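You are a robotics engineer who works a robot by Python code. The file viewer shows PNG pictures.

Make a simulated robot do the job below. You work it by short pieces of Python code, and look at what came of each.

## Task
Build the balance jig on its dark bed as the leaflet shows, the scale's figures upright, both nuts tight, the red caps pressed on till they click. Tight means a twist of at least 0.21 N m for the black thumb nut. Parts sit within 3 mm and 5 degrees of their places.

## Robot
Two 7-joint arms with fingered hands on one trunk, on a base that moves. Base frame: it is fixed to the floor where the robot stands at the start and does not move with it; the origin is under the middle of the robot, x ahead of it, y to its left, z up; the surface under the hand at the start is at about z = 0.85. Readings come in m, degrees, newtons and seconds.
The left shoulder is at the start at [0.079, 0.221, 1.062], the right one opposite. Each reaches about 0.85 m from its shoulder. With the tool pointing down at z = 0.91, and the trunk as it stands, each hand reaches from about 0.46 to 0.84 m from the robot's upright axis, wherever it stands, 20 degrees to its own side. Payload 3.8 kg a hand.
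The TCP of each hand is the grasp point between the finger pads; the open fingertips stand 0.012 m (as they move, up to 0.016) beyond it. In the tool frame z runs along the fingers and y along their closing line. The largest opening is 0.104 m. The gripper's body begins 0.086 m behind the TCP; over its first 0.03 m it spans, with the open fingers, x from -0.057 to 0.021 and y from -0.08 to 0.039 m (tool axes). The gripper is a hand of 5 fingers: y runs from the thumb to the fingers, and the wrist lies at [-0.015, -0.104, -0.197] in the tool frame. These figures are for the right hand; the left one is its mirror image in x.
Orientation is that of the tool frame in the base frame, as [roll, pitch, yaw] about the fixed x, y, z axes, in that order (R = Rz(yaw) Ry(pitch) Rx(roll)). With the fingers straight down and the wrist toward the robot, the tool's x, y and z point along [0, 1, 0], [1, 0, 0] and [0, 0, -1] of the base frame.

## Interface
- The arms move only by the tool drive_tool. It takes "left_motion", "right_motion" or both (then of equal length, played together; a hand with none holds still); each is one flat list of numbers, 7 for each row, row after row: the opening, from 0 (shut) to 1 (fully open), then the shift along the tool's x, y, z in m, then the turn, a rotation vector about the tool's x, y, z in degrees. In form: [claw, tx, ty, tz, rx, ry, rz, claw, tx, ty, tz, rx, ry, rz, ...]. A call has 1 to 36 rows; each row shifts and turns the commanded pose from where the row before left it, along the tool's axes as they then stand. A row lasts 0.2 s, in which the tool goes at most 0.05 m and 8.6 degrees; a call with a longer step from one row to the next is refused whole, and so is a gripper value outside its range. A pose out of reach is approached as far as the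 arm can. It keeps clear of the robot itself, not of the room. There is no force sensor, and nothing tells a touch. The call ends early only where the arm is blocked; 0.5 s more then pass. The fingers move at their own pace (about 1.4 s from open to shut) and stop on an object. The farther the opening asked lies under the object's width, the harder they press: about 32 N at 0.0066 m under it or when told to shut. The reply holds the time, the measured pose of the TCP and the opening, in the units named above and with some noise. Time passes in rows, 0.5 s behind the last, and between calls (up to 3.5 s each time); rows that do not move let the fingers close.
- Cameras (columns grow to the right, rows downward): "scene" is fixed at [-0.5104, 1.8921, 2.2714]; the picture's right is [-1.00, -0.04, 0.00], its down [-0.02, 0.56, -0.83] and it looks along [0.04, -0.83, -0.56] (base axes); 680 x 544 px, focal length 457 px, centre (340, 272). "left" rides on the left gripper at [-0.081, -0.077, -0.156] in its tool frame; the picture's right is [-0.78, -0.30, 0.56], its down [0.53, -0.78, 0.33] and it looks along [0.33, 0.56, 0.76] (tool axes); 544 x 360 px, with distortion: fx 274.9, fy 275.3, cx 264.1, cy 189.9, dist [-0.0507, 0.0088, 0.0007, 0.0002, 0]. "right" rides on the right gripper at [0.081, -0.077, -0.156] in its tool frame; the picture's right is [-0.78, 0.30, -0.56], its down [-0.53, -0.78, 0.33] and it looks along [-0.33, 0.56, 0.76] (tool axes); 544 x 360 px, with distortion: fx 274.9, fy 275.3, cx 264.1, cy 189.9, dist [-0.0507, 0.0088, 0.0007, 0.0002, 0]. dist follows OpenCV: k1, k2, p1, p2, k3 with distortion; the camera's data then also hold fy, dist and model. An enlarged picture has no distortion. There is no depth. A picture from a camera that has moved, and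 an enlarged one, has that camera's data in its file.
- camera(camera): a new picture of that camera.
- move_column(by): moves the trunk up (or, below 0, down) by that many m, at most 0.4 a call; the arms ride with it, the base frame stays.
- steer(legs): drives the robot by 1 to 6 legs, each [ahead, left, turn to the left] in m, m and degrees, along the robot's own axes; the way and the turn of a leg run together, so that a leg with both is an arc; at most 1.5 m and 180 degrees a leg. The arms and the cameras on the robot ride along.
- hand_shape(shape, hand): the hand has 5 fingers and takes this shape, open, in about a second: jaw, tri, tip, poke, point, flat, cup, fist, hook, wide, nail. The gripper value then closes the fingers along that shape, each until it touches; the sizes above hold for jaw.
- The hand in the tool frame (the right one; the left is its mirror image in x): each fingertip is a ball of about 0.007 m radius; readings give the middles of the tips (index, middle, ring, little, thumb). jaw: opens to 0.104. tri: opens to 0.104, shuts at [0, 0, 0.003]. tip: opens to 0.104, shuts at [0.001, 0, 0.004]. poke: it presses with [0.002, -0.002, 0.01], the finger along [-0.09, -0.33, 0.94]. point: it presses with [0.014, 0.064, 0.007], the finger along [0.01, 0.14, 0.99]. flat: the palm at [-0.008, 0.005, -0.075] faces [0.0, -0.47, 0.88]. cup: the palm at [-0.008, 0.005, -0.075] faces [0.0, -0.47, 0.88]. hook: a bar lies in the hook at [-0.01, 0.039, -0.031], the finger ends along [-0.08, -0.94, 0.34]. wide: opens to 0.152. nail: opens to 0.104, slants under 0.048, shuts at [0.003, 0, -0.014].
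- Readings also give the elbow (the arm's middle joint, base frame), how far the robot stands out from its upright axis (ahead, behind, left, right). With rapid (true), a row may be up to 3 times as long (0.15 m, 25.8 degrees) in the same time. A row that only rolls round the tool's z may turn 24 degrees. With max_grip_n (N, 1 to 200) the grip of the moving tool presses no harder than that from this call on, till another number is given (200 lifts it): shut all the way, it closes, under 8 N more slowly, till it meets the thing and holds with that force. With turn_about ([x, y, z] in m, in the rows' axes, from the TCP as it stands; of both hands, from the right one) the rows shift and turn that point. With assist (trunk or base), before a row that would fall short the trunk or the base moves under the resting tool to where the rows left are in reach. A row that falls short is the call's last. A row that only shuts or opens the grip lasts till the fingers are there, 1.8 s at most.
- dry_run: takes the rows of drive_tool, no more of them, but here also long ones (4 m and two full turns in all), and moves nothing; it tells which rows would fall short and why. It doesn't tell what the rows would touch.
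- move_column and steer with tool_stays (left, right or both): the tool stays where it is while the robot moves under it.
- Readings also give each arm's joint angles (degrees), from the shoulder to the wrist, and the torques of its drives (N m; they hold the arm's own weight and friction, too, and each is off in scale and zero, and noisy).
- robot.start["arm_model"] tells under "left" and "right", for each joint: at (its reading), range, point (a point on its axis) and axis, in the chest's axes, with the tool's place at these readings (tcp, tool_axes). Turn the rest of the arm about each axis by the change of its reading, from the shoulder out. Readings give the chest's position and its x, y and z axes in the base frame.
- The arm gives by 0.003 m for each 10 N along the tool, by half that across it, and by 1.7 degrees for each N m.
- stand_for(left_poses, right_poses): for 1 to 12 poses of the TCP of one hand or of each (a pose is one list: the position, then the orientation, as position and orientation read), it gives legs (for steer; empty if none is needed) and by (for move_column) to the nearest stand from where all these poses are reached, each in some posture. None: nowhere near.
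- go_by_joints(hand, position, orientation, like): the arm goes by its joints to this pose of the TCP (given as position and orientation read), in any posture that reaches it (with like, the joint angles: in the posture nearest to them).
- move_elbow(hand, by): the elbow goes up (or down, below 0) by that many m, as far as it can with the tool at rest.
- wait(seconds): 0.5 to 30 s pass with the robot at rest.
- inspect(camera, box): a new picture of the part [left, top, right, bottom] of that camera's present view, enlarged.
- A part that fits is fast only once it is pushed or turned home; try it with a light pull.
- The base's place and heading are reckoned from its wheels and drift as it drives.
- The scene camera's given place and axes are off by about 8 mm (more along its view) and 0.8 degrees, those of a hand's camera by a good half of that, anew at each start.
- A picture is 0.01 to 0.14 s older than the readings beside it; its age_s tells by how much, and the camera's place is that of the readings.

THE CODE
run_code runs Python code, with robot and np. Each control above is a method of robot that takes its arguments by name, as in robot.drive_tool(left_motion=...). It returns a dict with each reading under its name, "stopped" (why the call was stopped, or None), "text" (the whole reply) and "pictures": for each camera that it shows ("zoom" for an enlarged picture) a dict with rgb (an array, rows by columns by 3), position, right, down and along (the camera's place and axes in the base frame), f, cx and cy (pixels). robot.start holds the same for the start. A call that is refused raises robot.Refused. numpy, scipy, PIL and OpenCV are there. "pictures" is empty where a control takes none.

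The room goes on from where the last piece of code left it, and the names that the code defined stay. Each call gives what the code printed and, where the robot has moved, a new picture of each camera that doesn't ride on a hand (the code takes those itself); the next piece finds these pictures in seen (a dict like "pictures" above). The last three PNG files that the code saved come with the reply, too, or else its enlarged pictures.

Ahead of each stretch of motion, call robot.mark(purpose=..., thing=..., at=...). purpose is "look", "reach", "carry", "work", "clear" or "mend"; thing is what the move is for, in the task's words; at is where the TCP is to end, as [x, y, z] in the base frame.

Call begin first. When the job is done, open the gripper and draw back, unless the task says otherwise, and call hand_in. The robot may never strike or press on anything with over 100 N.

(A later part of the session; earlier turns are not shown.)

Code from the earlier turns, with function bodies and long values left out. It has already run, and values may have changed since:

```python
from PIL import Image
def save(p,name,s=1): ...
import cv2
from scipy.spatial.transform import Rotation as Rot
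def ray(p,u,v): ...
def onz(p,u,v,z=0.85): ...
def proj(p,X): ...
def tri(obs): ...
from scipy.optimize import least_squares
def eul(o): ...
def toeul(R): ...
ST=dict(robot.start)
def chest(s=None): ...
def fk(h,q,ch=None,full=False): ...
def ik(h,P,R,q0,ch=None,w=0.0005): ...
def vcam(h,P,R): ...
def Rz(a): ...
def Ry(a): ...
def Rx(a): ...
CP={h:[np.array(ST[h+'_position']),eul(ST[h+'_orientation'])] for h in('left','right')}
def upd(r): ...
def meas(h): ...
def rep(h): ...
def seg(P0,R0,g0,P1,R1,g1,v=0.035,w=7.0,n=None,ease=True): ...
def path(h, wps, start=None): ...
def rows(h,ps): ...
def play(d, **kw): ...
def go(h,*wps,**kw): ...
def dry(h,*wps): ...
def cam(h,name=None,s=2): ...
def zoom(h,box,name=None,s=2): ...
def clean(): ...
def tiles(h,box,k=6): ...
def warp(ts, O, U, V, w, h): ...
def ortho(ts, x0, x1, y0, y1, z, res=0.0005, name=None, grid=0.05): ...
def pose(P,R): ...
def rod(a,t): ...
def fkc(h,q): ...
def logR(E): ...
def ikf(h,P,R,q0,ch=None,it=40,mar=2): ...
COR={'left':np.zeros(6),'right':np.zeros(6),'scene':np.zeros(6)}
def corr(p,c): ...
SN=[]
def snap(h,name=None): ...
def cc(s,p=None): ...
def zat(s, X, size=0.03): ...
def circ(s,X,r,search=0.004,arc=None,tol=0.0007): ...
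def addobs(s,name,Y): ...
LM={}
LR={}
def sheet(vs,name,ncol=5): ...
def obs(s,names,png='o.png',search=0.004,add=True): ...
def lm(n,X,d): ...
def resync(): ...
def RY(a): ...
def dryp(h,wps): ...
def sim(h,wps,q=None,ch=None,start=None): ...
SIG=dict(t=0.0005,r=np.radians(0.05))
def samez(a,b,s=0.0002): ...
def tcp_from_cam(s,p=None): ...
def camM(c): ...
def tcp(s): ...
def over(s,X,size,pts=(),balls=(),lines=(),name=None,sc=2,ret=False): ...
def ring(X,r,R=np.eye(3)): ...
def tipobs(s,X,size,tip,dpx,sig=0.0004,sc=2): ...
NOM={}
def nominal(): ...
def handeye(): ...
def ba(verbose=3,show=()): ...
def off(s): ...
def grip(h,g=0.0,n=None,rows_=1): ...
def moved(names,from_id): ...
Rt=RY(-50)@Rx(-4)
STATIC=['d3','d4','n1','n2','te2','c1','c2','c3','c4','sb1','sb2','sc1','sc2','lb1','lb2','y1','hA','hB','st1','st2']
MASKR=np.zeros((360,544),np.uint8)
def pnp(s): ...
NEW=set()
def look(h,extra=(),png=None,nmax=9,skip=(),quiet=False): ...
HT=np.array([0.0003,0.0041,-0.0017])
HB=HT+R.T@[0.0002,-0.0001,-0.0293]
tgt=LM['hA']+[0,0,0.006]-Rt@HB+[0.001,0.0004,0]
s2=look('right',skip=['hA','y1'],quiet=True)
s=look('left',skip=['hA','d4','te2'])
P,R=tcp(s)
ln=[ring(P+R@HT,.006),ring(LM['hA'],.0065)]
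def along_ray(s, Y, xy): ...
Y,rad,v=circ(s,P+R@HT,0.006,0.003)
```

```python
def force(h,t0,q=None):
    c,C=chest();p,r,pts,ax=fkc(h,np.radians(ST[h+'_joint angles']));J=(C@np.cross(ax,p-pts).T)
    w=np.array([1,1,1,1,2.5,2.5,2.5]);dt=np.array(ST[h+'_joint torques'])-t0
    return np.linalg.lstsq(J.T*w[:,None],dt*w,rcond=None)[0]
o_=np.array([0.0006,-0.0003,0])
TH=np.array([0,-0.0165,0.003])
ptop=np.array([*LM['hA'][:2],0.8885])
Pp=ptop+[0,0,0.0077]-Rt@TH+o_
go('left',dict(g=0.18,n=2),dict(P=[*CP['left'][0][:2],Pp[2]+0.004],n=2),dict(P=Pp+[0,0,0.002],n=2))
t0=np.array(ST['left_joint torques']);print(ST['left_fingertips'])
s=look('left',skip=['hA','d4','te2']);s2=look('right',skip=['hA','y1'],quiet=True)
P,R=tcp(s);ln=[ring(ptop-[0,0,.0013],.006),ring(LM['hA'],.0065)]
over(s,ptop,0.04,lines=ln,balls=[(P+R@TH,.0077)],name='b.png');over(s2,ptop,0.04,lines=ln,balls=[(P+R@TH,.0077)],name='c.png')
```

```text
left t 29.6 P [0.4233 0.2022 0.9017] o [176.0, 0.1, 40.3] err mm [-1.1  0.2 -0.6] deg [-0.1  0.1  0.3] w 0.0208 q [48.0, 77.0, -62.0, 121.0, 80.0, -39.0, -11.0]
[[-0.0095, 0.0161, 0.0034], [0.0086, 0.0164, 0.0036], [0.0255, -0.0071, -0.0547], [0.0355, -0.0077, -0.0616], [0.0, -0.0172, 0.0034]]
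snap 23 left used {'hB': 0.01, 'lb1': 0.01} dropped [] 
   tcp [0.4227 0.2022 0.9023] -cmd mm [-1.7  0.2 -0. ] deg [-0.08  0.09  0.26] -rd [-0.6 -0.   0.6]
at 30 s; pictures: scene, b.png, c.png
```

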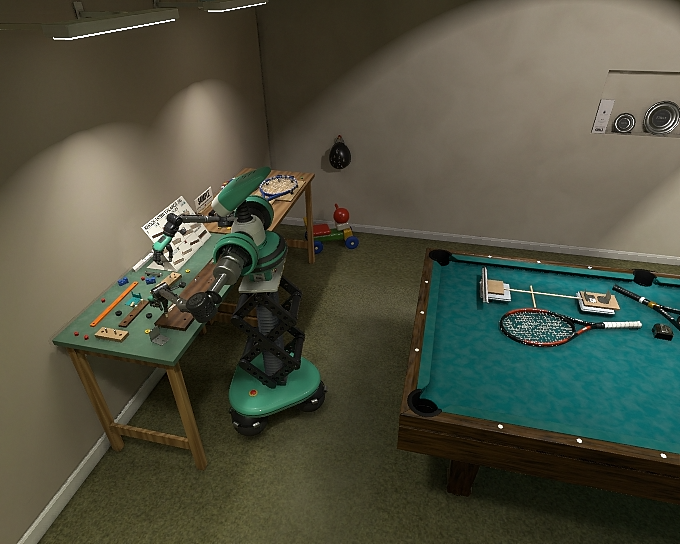

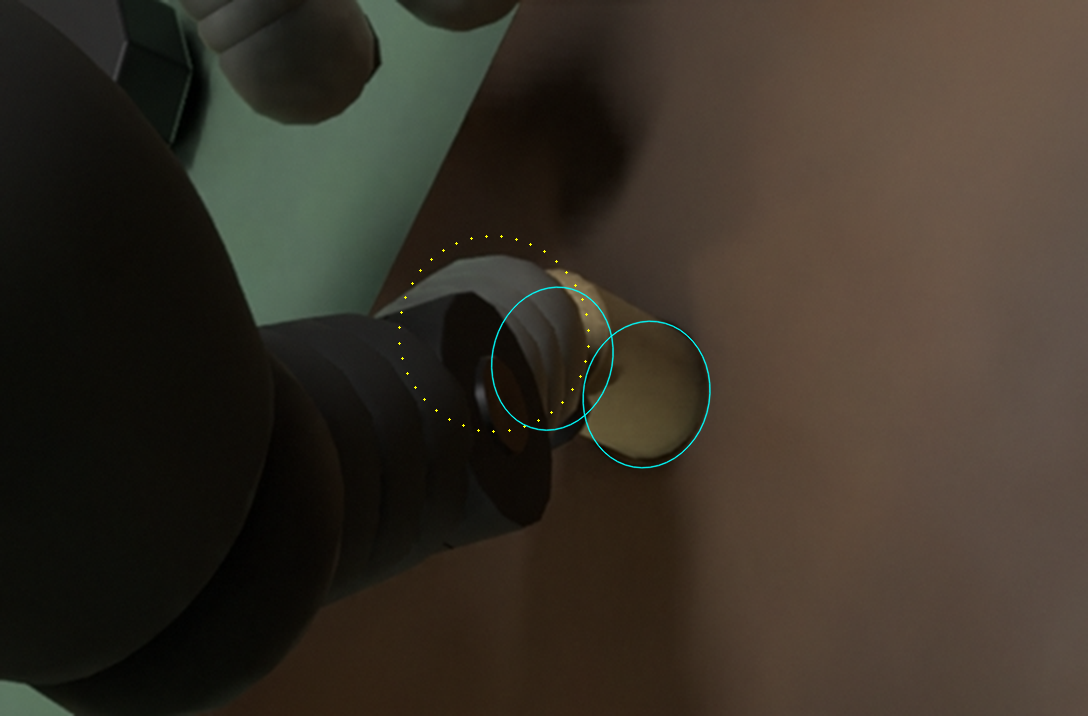

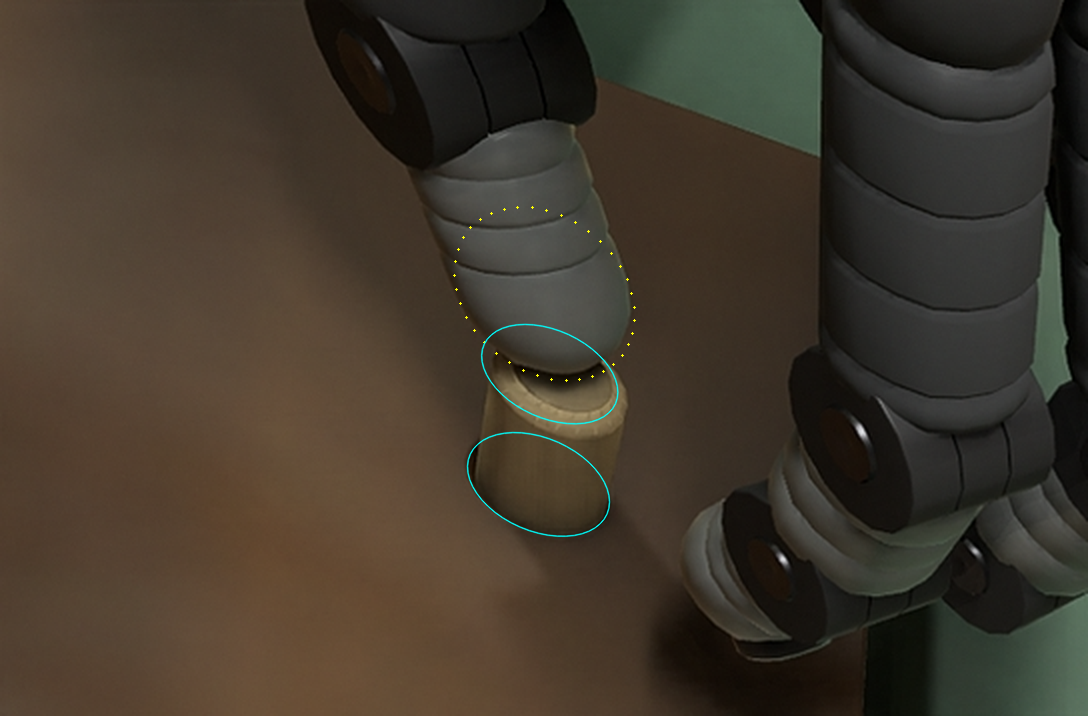

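```python
go('left',dict(d=[0.0008,-0.0006,-0.003],n=1),dict(d=[0,0,-0.009],v=0.003),dict(n=1));print(ST['left_fingertips'],force('left',t0))
s=look('left',skip=['hA','d4','te2']);s2=look('right',skip=['hA','y1'],quiet=True)
P,R=tcp(s)
over(s,ptop,0.04,lines=ln,name='b.png');over(s2,ptop,0.04,lines=ln,balls=[(P+R@TH,.007)],name='c.png')
```

```text
left t 31.1 P [0.4233 0.2031 0.9   ] o [176.5, -0.2, 40.3] err mm [-1.9  1.7  9.7] deg [0.5 0.2 0.3] w 0.0214 q [48.0, 76.0, -62.0, 120.0, 79.0, -40.0, -11.0]
[[-0.0095, 0.0161, 0.0034], [0.0086, 0.0164, 0.0036], [0.0255, -0.0071, -0.0547], [0.0355, -0.0077, -0.0616], [-0.0001, -0.0186, 0.0032]] [  5.777   -4.5804 -19.7401]
snap 25 left used {'hB': 0.01, 'lb1': 0.02} dropped [] 
   tcp [0.4232 0.2033 0.9009] -cmd mm [-2.   1.9 10.5] deg [0.43 0.07 0.38] -rd [-0.1  0.2  0.9]
at 31 s; pictures: scene, b.png, c.png
```

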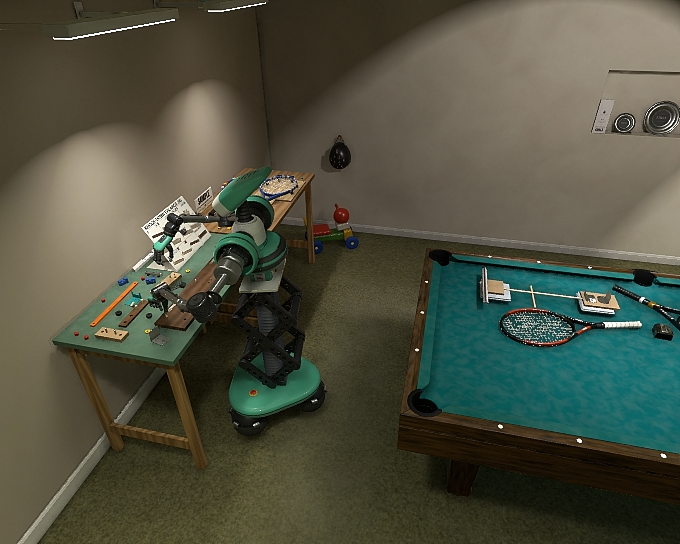

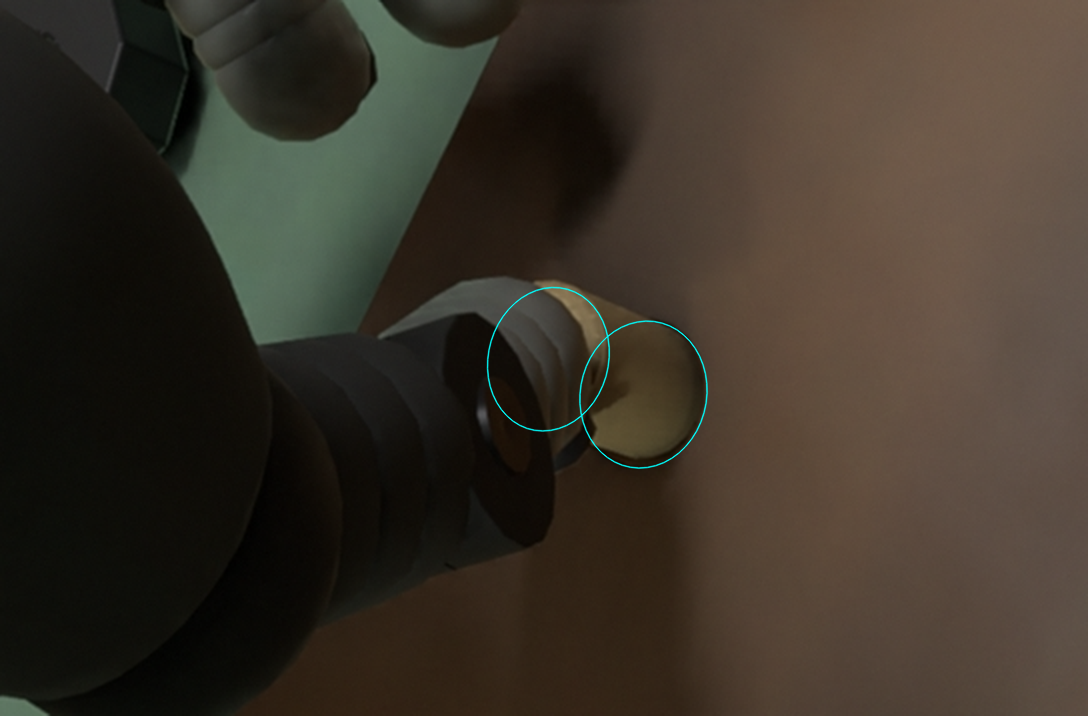

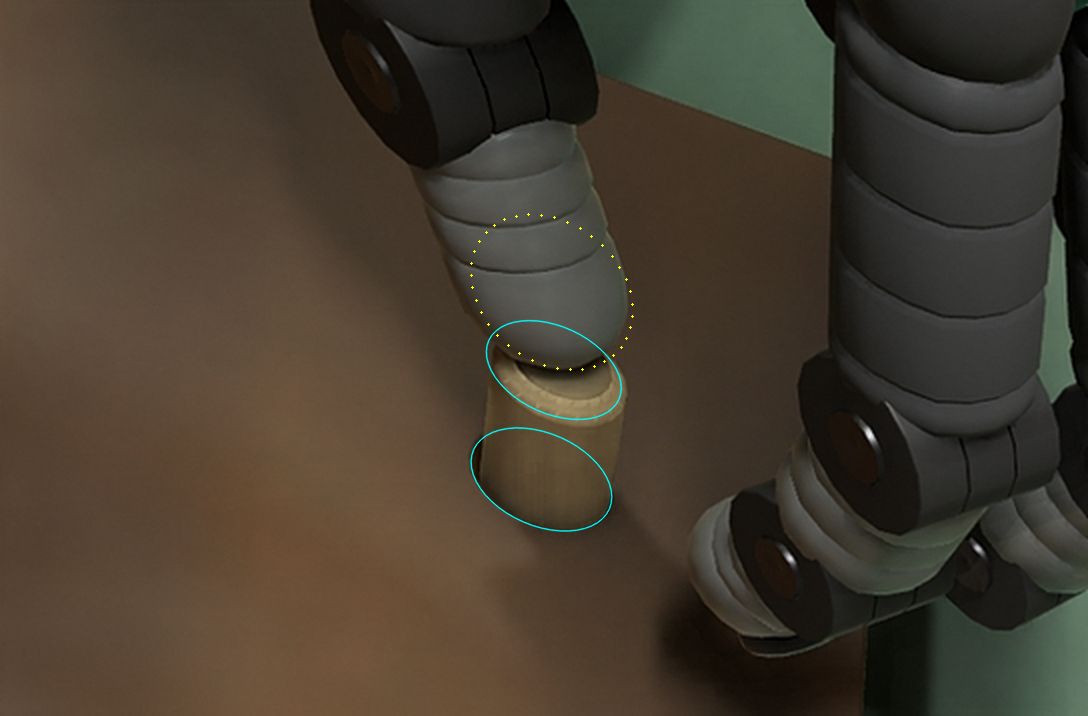

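```python
Pg=np.array([*LM['hA'][:2],0.887])-Rt@[0,0.0035,-0.0015]+[0.001,-0.0003,0]
print(Pg)
go('left',dict(d=[0,0,0.016],n=2),dict(P=Pg+[0,0,0.019],g=0.24,n=2),dict(P=Pg,n=2),dict(g=0.062,n=3),dict(n=2))
s0=look('left',skip=['hA','d4','te2'],quiet=True);P,R=tcp(s0)
Y,rad,v0=circ(s0,P+R@HT,0.006,0.003);print(R.T@(Y-P),along_ray(s0,Y,LM['hA']))
t0=np.array(ST['left_joint torques'])
go('left',dict(d=[0,0,0.004],n=2));print(force('left',t0))
s=look('left',skip=['hA','d4','te2']);P,R=tcp(s)
Y,rad,v=circ(s,P+R@HT,0.006,0.003);print(R.T@(Y-P),along_ray(s,Y,LM['hA']));sheet([v0,v],'a.png')
over(s,ptop,0.04,lines=ln,name='b.png')
```

```text
[0.4122 0.217  0.8853]
left t 34.8 P [0.4119 0.2154 0.8851] o [175.9, 0.1, 40.2] err mm [-0.3 -1.6 -0.2] deg [-0.1  0.   0.2] w 0.0098 q [45.0, 80.0, -63.0, 121.0, 81.0, -35.0, -14.0]
[ 0.0003  0.0045 -0.0017] (np.float64(0.8887527851167103), np.float64(0.0010042383143498703))
left t 35.8 P [0.4127 0.2172 0.8894] o [175.9, 0.1, 40.2] err mm [0.5 0.2 0.1] deg [-0.1  0.   0.2] w 0.0104 q [45.0, 80.0, -63.0, 121.0, 82.0, -36.0, -14.0]
[-1.8061  1.0471  1.6524]
snap 28 left used {'hB': 0.01, 'y1': 0.02} dropped [] 
   tcp [0.4116 0.2168 0.8888] -cmd mm [-0.5 -0.2 -0.5] deg [-0.15  0.06  0.26] -rd [-1.1 -0.4 -0.6]
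[ 0.0002  0.005  -0.0016] (np.float64(0.8930247992148166), np.float64(0.0012023538613396044))
at 36 s; pictures: scene, a.png, b.png
```

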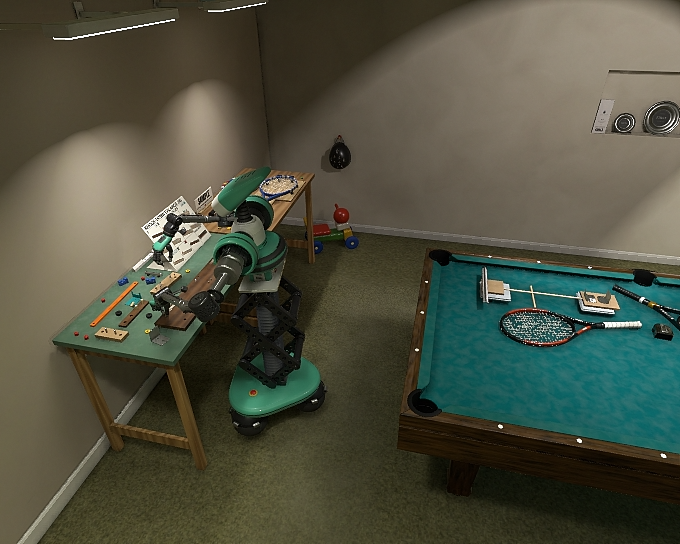

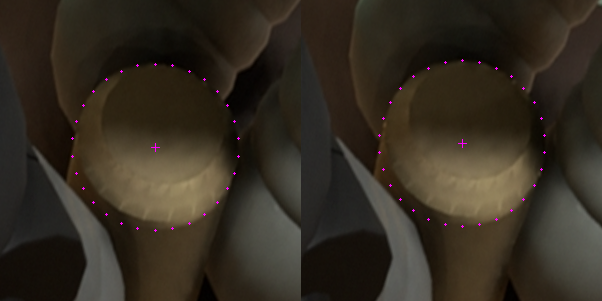

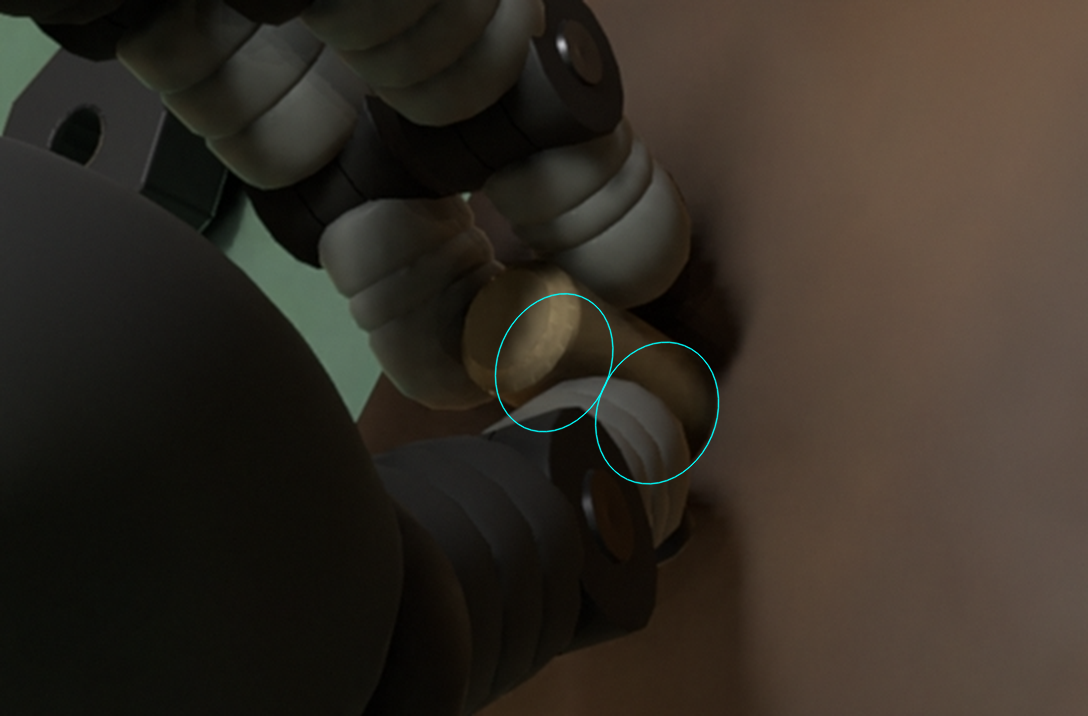

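```python
ims=[]
for s_ in (SN[18],s):
    t=zat(s_,LM['hB'],0.023);c=cc(s_,t);res=0.00004
    im=warp([c],LM['hB']+[0.01,0.01,0],[0,-res,0],[-res,0,0],500,500).astype(float);im=(255*(im/im.max())**0.7).astype(np.uint8).copy()
    for dep,col in((0.0,(255,0,255)),(0.014,(0,255,255)),(0.018,(255,255,0))):
        for Q in ring(LM['hB']-[0,0,dep],0.0065):
            Qp=c['position']+(Q-c['position'])*(LM['hB'][2]-c['position'][2])/(Q[2]-c['position'][2]);e=LM['hB']+[0.01,0.01,0]-Qp
            cv2.circle(im,(int(round(e[1]/res)),int(round(e[0]/res))),1,col,-1)
    ims.append(im)
Image.fromarray(np.hstack(ims)).save('a.png')
```

```text
at 36 s; pictures: a.png
```

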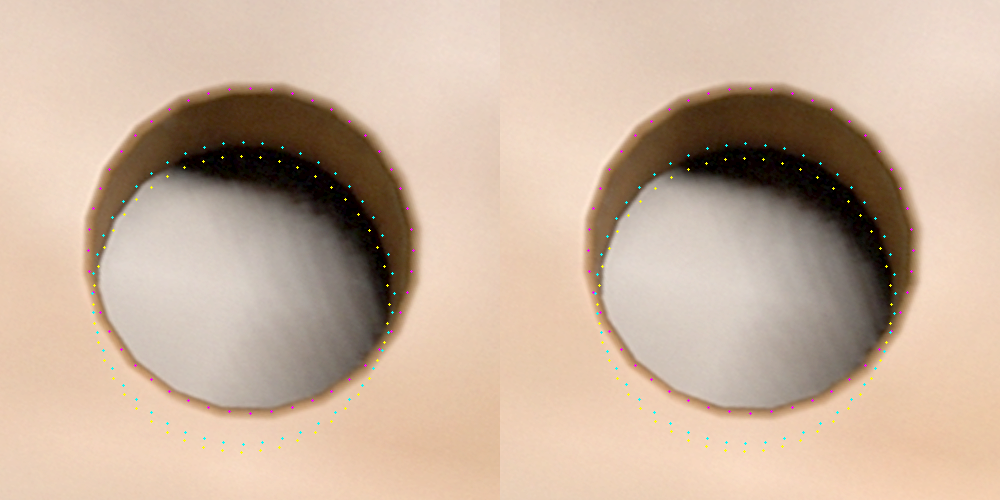

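```python
go('left',dict(d=[-0.0006,0.0005,-0.0048],n=2))
robot.mark(purpose='reach',thing='dowel',at=[0.579,0.101,0.881])
RtR=RY(50)@Rx(-4)
HP=np.array([0,0.0035,-0.0025])  # dowel's top ring in the tool frame at the grasp
tg=LM['d4']-RtR@HP+[0.0021,0.0008,-0.0002]
pl=path('left',[dict(g=0.25,n=2),dict(d=[0,0,0.035],n=2),dict(P=[0.50,0.27,0.98],n=4)])
pr=path('right',[dict(n=2),dict(P=tg+[-0.01,-0.01,0.05],R=RtR,g=0.27,n=6),dict(P=tg+[0,0,0.015],n=2),dict(P=tg,n=2)])
play({'left':pl,'right':pr})
s=look('right',extra=['d4'],png='a.png');s2=look('left');ba(2,show=['d4','d3'])
P,R=tcp(s);print('dowel in tool',R.T@(LM['d4']-P),ST['right_fingertips'])
tp=np.array(ST['right_fingertips'])[[0,1,4]]
over(s,P,0.05,balls=[(P+R@t,.007) for t in tp],name='b.png');over(s2,P,0.05,balls=[(P+R@t,.007) for t in tp],name='c.png')
```

```text
left t 36.5 P [0.4112 0.2179 0.8843] o [175.9, 0.1, 40.2] err mm [-0.4  0.4 -0.2] deg [-0.1  0.   0.2] w 0.0102 q [44.0, 80.0, -63.0, 121.0, 82.0, -35.0, -15.0]
left t 40.2 P [0.4998 0.2688 0.9806] o [175.9, 0.1, 40.2] err mm [-0.2 -1.2  0.6] deg [-0.1  0.   0.2] w 0.0267 q [59.0, 73.0, -56.0, 103.0, 98.0, -54.0, -28.0]
right t 40.2 P [0.578  0.1025 0.8793] o [176.3, -0.2, 139.9] err mm [-2.4  0.4 -1. ] deg [-0.1  0.3 -0.1] w 0.0259 q [61.0, 7.0, -63.0, 66.0, 52.0, -53.0, -0.0]
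snap 29 right used {'d4': 0.01, 'n1': 0.02, 'd3': 0.05, 'sc1': 0.05} dropped [] 
   tcp [0.577  0.1019 0.8791] -cmd mm [-3.5 -0.3 -1.2] deg [-0.12  0.27 -0.15] -rd [-1.  -0.6 -0.2]
snap 30 left used {'hA': 0.14, 'y1': 0.11, 'n1': 0.14, 'sb2': 0.06, 'd3': 0.07, 'd4': 0.24, 'lb1': 0.06, 'te2': 0.04, 'c2': 0.02} dropped [] 
   tcp [0.4995 0.2692 0.9813] -cmd mm [-0.5 -0.8  1.3] deg [-0.12 -0.04  0.25] -rd [-0.3  0.4  0.7]
BA rms 0.051 mm bad: []
left mm [-3.3  3.2  2.3] +- [0.3 0.3 1. ] deg [-0.32  0.22 -0.17]
right mm [ 0.7  1.7 -6.5] +- [0.3 0.4 0.9] deg [-0.22 -0.22  0.28]
 snap 29 right 4 tcp [0.5775 0.102  0.879 ] -cmd mm [-3.  -0.1 -1.3] deg [-0.11  0.29 -0.16] -rd [-0.5 -0.5 -0.3]
 snap 30 left 9 tcp [0.4998 0.2691 0.9813] -cmd mm [-0.2 -0.9  1.3] deg [-0.11 -0.03  0.24] -rd [-0.   0.3  0.7]
   d4 [0.5804 0.104  0.8837] [0.6 0.3 0.8]
   d3 [0.5891 0.1533 0.8837] [0.6 0.3 0.8]
dowel in tool [-0.001   0.0037 -0.0045] [[0.0085, 0.0212, 0.0041], [-0.009, 0.0206, 0.0039], [-0.0256, -0.0074, -0.0547], [-0.0374, -0.0076, -0.0612], [0.0005, -0.022, 0.0028]]
at 40 s; pictures: scene, a.png, b.png, c.png
```

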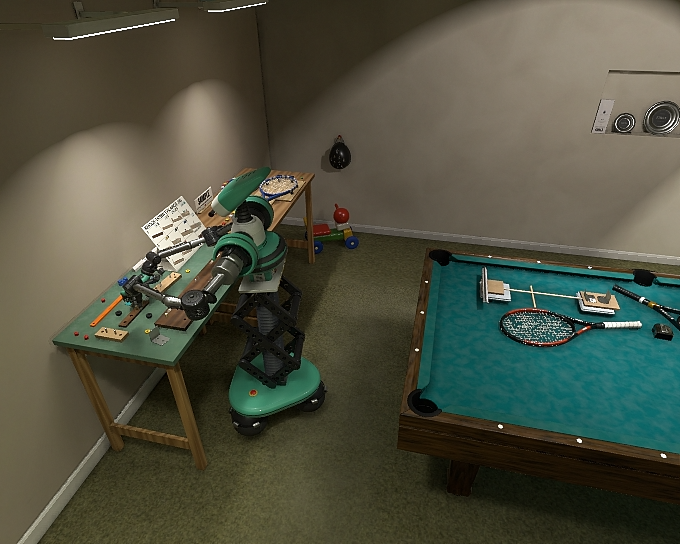

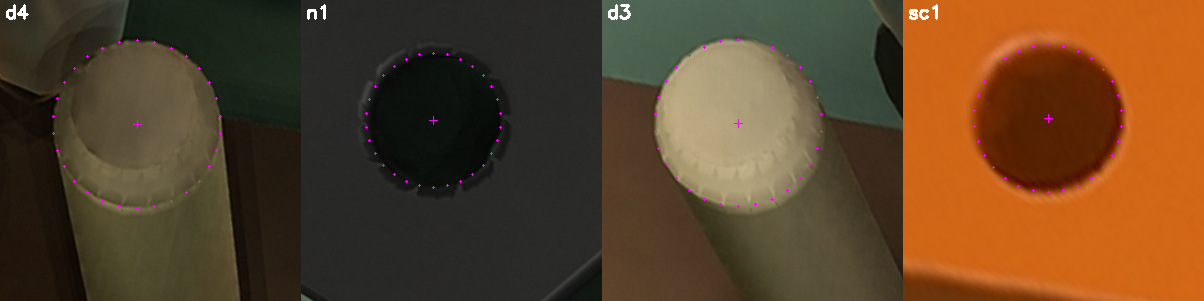

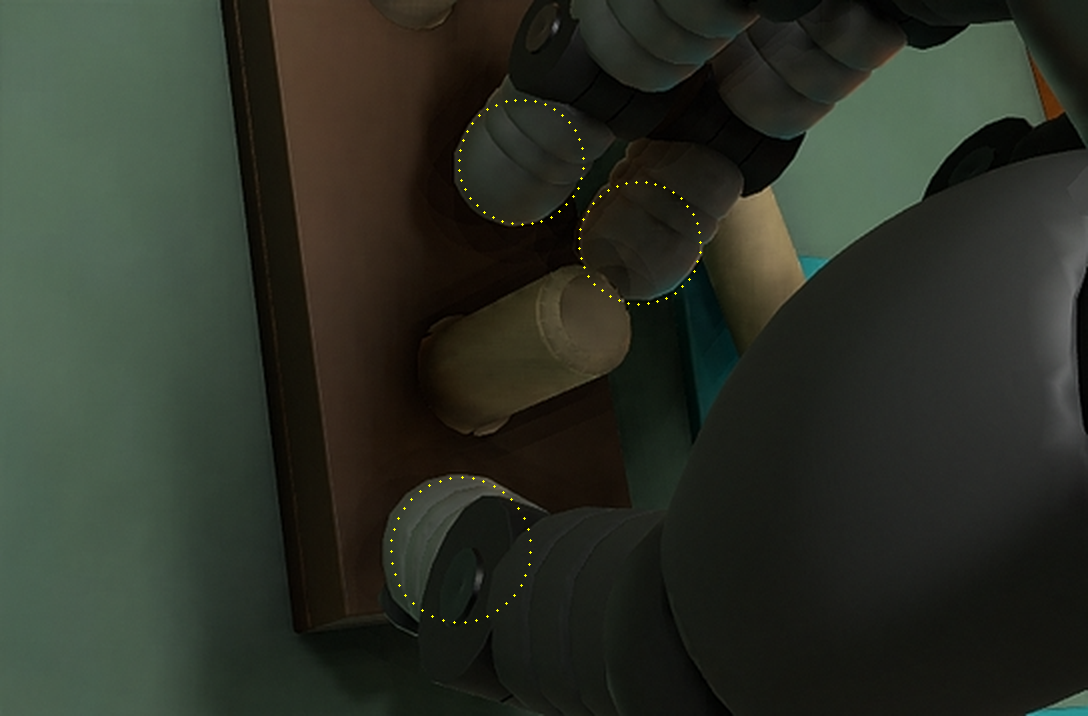

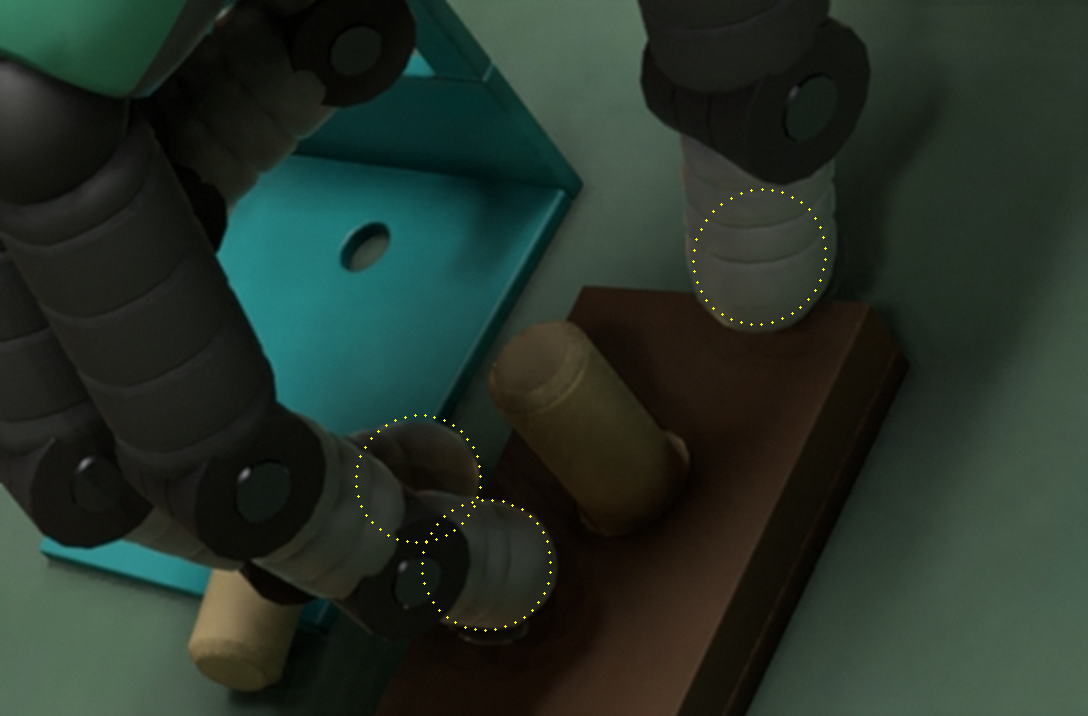

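```python
SN[30]['obs'].pop('hA');STATIC.remove('hA');STATIC.remove('d4')
go('right',dict(d=R@[-0.001,0.0002,-0.002],g=0.16,n=2),dict(g=0.062,n=3),dict(n=1),max_grip_n=6);print(ST['right_fingertips'])
robot.mark(purpose='carry',thing='dowel',at=[0.30,-0.275,0.885])
go('right',dict(d=[0,0,0.016],v=0.006),dict(d=[0,0,0.022],v=0.012));print(ST['right_fingertips'])
s=look('right');s2=look('left')
P,R=tcp(s)
Y,rad,v=circ(s,P+R@HP,0.006,0.003);print(R.T@(Y-P));top=Y
ln=[ring(top,.006),ring(top-[0,0,.0293],.006)]
over(s,P,0.05,lines=ln,name='b.png');over(s2,P,0.05,lines=ln,name='c.png')
```

```text
right t 42.5 P [0.5783 0.1011 0.8799] o [176.3, -0.2, 139.9] err mm [-2.9 -0.4 -2.4] deg [-0.1  0.3 -0.1] w 0.0103 q [61.0, 8.0, -63.0, 66.0, 52.0, -54.0, -0.0]
[[0.0079, 0.0085, 0.0024], [-0.0094, 0.0112, 0.0027], [-0.0253, -0.0072, -0.0614], [-0.0361, -0.0084, -0.0669], [0.0017, -0.0094, 0.002]]
right t 43.9 P [0.5791 0.1016 0.9205] o [176.3, 0.0, 139.8] err mm [-2.1  0.1  0.2] deg [-0.2  0.2 -0.2] w 0.0079 q [64.0, 8.0, -61.0, 70.0, 52.0, -58.0, 1.0]
[[0.0078, 0.0078, 0.0028], [-0.008, 0.0111, 0.0043], [-0.0251, -0.0043, -0.0644], [-0.0371, -0.005, -0.0703], [0.0005, -0.0086, 0.002]]
snap 31 right used {'d3': 0.11, 'n1': 0.16, 'y1': 0.11, 'sb2': 0.02, 'sb1': 0.04, 'sc1': 0.07, 'c4': 0.07} dropped [] 
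   tcp [0.5786 0.1012 0.9183] -cmd mm [-2.6 -0.3 -2. ] deg [-0.16  0.2  -0.19] -rd [-0.5 -0.4 -2.2]
snap 32 left used {'y1': 0.09, 'n1': 0.15, 'sb2': 0.04, 'd3': 0.09, 'lb1': 0.05, 'c2': 0.06, 'c3': 0.09} dropped ['te2'] 
   tcp [0.4998 0.2692 0.9811] -cmd mm [-0.2 -0.8  1.1] deg [-0.14 -0.03  0.25] -rd [-0.   0.3  0.7]
[-0.0024  0.0032 -0.0025]
at 44 s; pictures: scene, b.png, c.png
```

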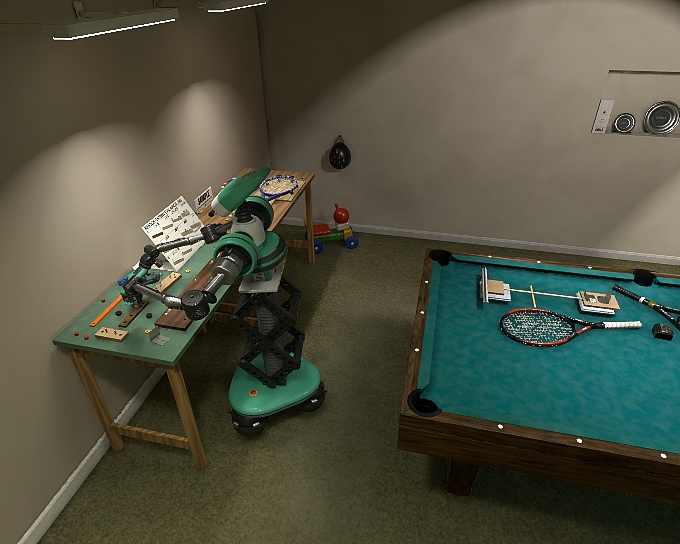

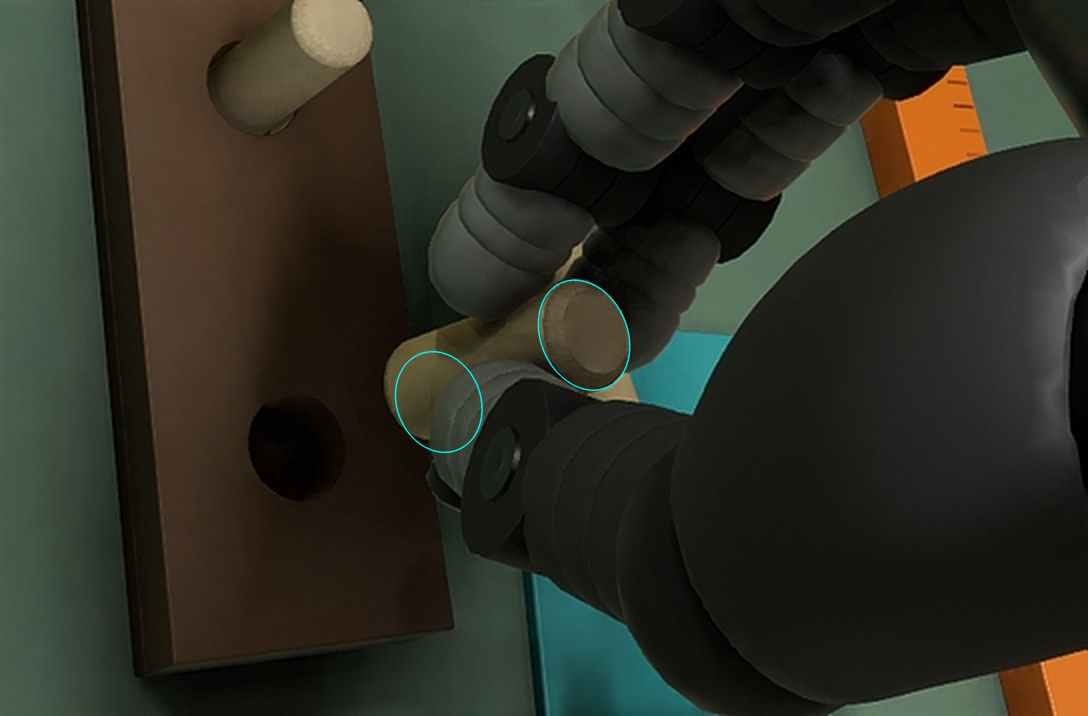

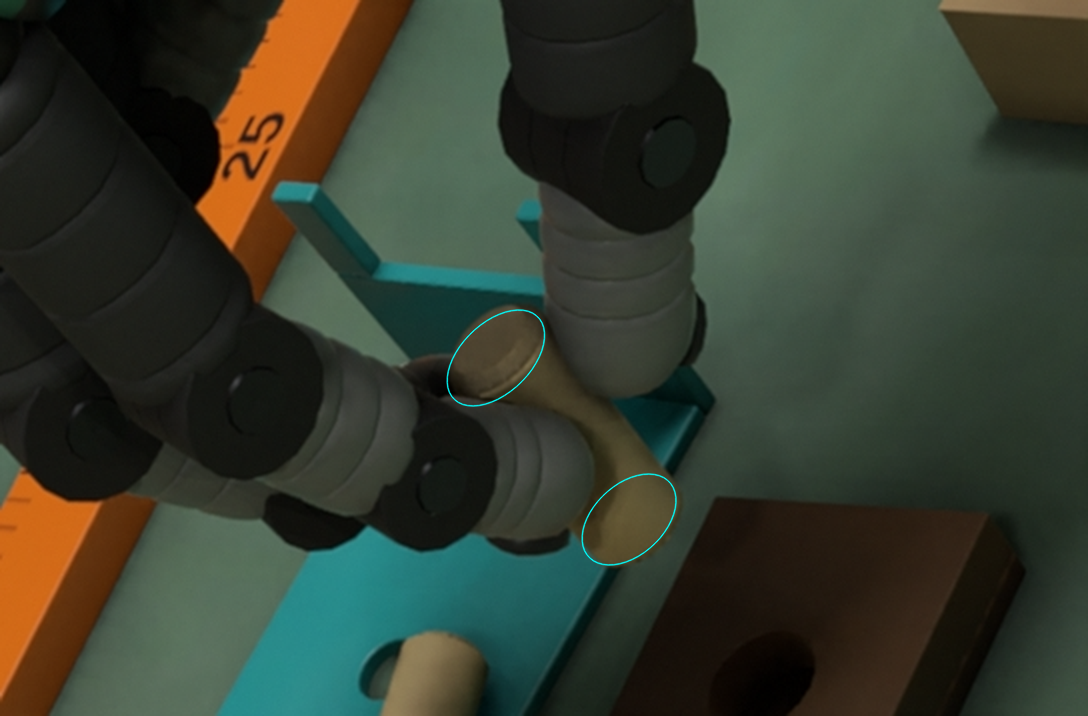

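```python
def shift(X,views,sc=2):
    ob=[]
    for s_,C_,size,d in views:
        c=cc(s_,zat(s_,C_,size));uv=proj(c,X)[0]+np.array(d)/sc;ob.append((c,uv[0],uv[1]))
    return tri(ob)
T_,e1=shift(top,[(s,P,0.05,(0,0)),(s2,P,0.05,(0,-2))]);B_,e2=shift(top-[0,0,.0293],[(s,P,0.05,(-10,-13)),(s2,P,0.05,(6,2))])
print(T_,B_,e1,e2,np.linalg.norm(T_-B_),T_-B_)
def zrot(a):
    a=np.array(a)/np.linalg.norm(a);v=np.cross(a,[0,0,1]);n=np.linalg.norm(v)
    return Rot.from_rotvec(v/n*np.arctan2(n,a[2])).as_matrix() if n>1e-9 else np.eye(3)
Q=zrot(T_-B_)
ln=[ring(T_,.006,Q.T),ring(B_,.006,Q.T)]
a=over(s,P,0.05,lines=ln,ret=True);b=over(s2,P,0.05,lines=ln,ret=True)
Image.fromarray(np.hstack([a[150:600,250:800],b[200:650,300:850]])).resize((1650,675),Image.LANCZOS).save('a.png')
print(R.T@(T_-P),R.T@(B_-P),Rot.from_matrix(Q).as_rotvec(degrees=True))
```

```text
[0.5823 0.1019 0.9213] [0.5804 0.1035 0.8933] [2.4244155441951374e-05, 2.424415544202474e-05] [0.00012642437257366786, 0.0001264243725738943] 0.02808212223425265 [ 0.0019 -0.0016  0.028 ]
[-0.0023  0.0031 -0.0028] [0.0001 0.0013 0.0251] [-3.2439 -3.8743  0.    ]
at 44 s; pictures: a.png
```

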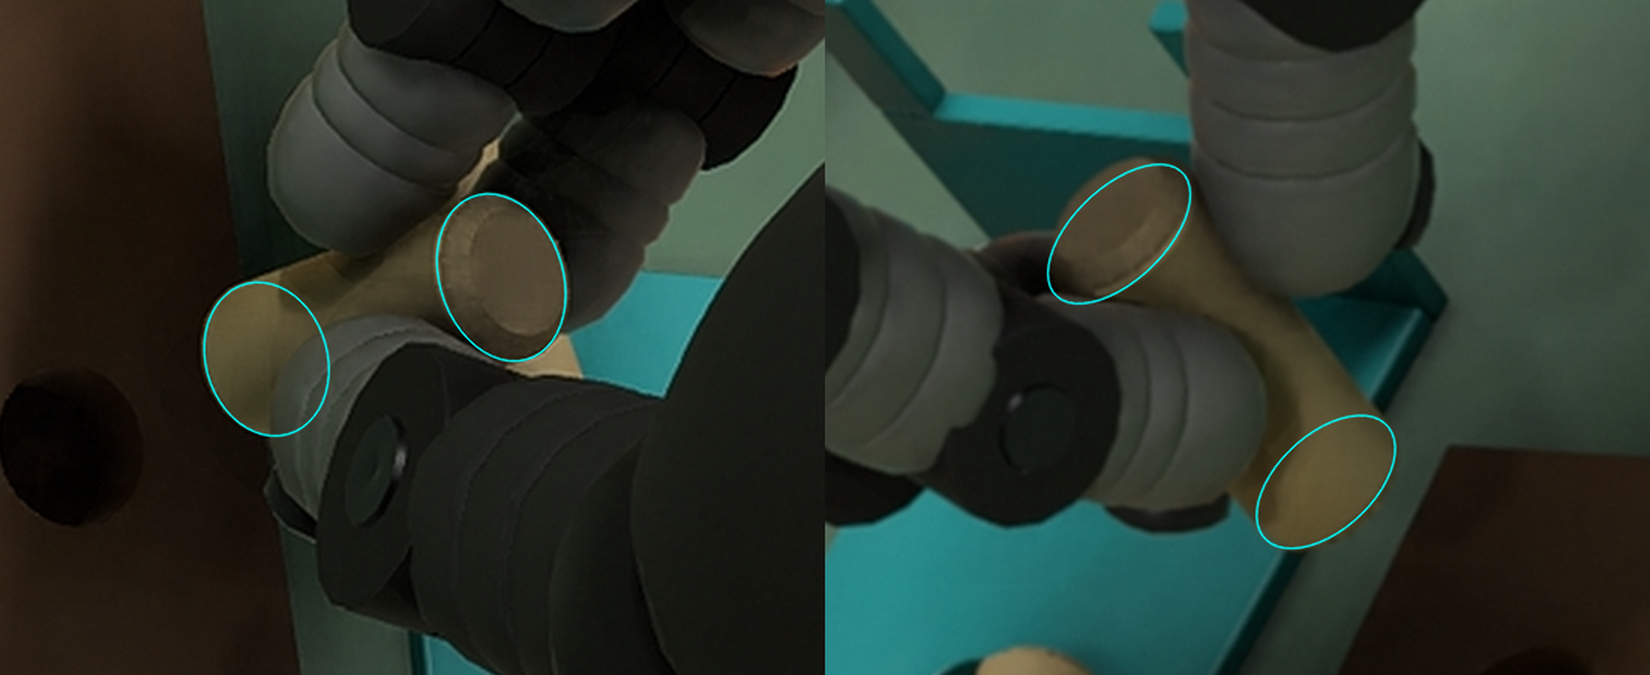

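```python
HT_R=R.T@(T_-P);HB_R=R.T@(B_-P)
RhR=Rz(8)@Q@CP['right'][1]
tg=LM['d3']-Rt@HP+[0.0012,0.0004,0.0002]
pr=path('right',[dict(P=[0.52,0.02,0.955],n=3),dict(P=[0.31,-0.24,0.945],R=RhR,n=9),dict(P=[0.29,-0.27,0.925],n=2)])
pl=path('left',[dict(n=3),dict(P=tg+[-0.005,0.005,0.04],g=0.27,n=6),dict(P=tg+[0,0,0.012],n=2),dict(P=tg,n=2)])
dryp('right',[(p,r) for p,r,g in pr])
play({'left':pl,'right':pr})
sL=look('left',extra=['d3'],skip=['te2']);P,R=tcp(sL);print('dowel in tool',R.T@(LM['d3']-P))
sR=snap('right','r.png')
over(sL,P,0.05,name='b.png')
```

```text
right every row is in reach
right 
left t 47.3 P [0.5869 0.1557 0.8824] o [175.8, 0.0, 40.1] err mm [-1.3 -0.5  1.2] deg [-0.2 -0.1  0.1] w 0.0277 q [61.0, 44.0, -64.0, 80.0, 82.0, -48.0, -25.0]
right t 47.3 P [ 0.2854 -0.2694  0.9254] o [176.2, 5.0, 147.8] err mm [-4.6  0.6  0.4] deg [-0.1  0.2 -0.2] w 0.0084 q [40.0, 115.0, -68.0, 142.0, 115.0, -20.0, -55.0]
snap 33 left used {'d3': 0.02, 'lb1': 0.03, 'sc2': 0.02} dropped [] 
   tcp [0.5872 0.1552 0.8818] -cmd mm [-1.  -1.   0.6] deg [-0.15 -0.17  0.12] -rd [ 0.3 -0.5 -0.6]
dowel in tool [ 0.0003  0.0028 -0.0017]
at 47 s; pictures: scene, r.png, b.png
```

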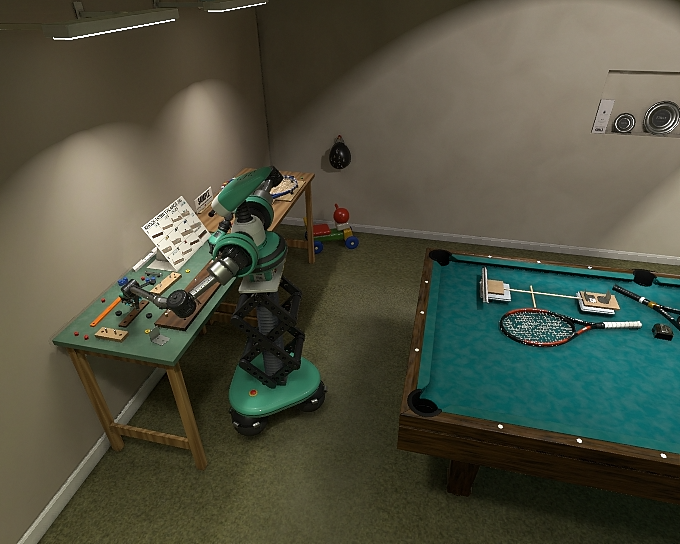

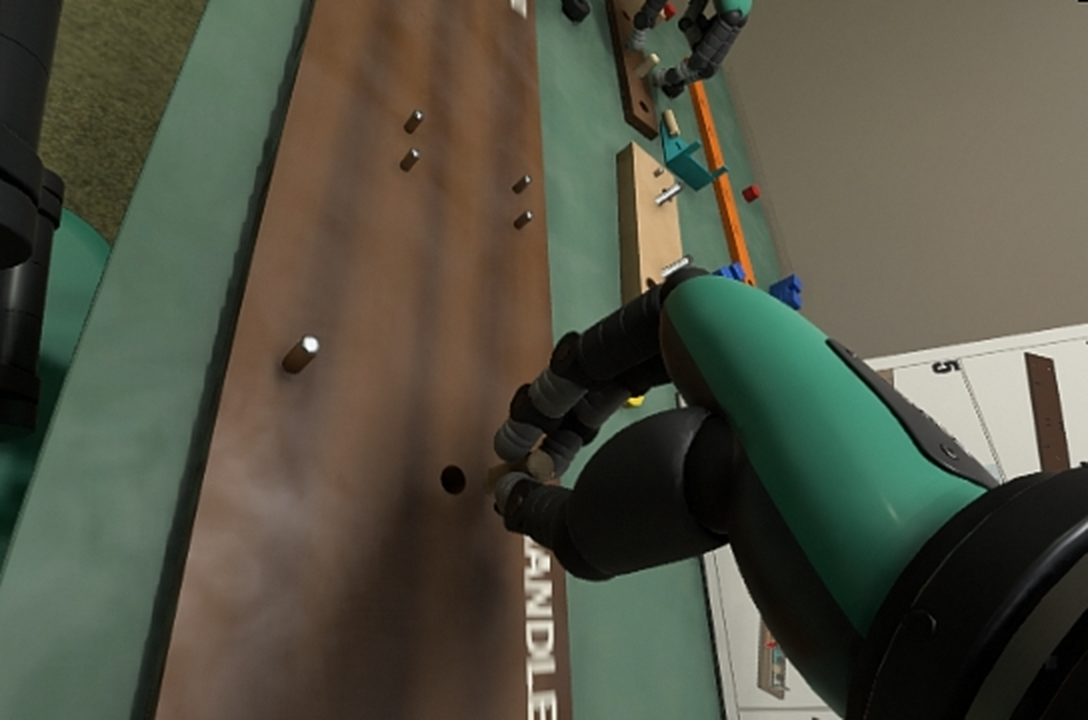

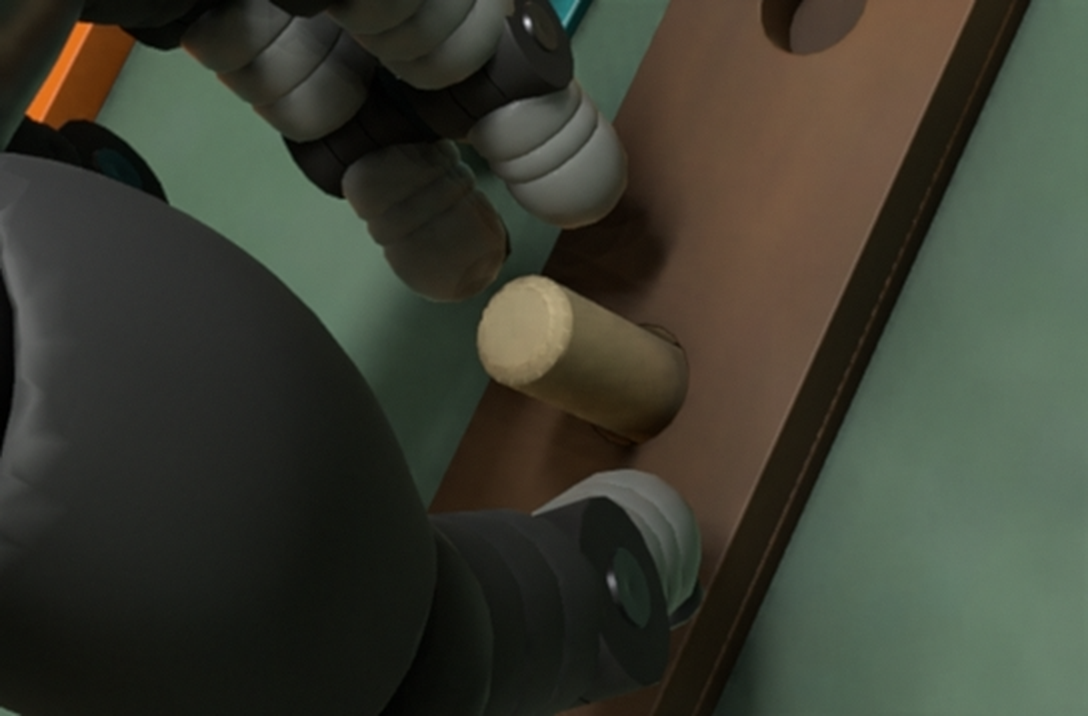

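```python
zb=LM['hB'][2];print(zb)
c=cc(sR)
lm('hC',onz(c,453/2,479/2,zb),.013);samez('hC','hB')
lm('pS2',onz(c,309/2,345/2,zb+0.02),.0065)
for n,(u,v) in dict(pa=(418,114),pb=(414,153),pc=(526,179),pd=(528,215)).items(): lm(n,onz(c,u/2,v/2,zb+0.013),.005)
obs(sR,['hC','pS2','pa','pb','pc','pd'],'a.png',0.002)
ts=[cc(sR,t) for t in tiles('right',[130,40,280,260],5)]
ortho(ts,0.19,0.40,-0.30,-0.08,zb,0.0002,'b.png',0.02)
P,R=tcp(sR);ln=[ring(P+R@HT_R,.006),ring(P+R@HB_R,.006)];over(sR,P+R@HB_R,0.05,lines=ln,name='c.png')
```

```text
0.8711013623643448
34 hC [ 0.29   -0.2618  0.8711] d mm [ 0.2 -0.3] dia 12.9
34 pS2 [ 0.2234 -0.2138  0.8911] d mm [0.5 0.7] dia 5.2
34 pa [ 0.2897 -0.07    0.8841] d mm [1.2 1.1] dia 3.8
34 pb [ 0.2842 -0.0976  0.8841] d mm [1.3 1.5] dia 3.6
34 pc [ 0.3611 -0.0856  0.8841] d mm [0.6 0.7] dia 3.3
34 pd [ 0.358  -0.1117  0.8841] d mm [2.1 1.8] dia 3.8
at 47 s; pictures: a.png, b.png, c.png
```

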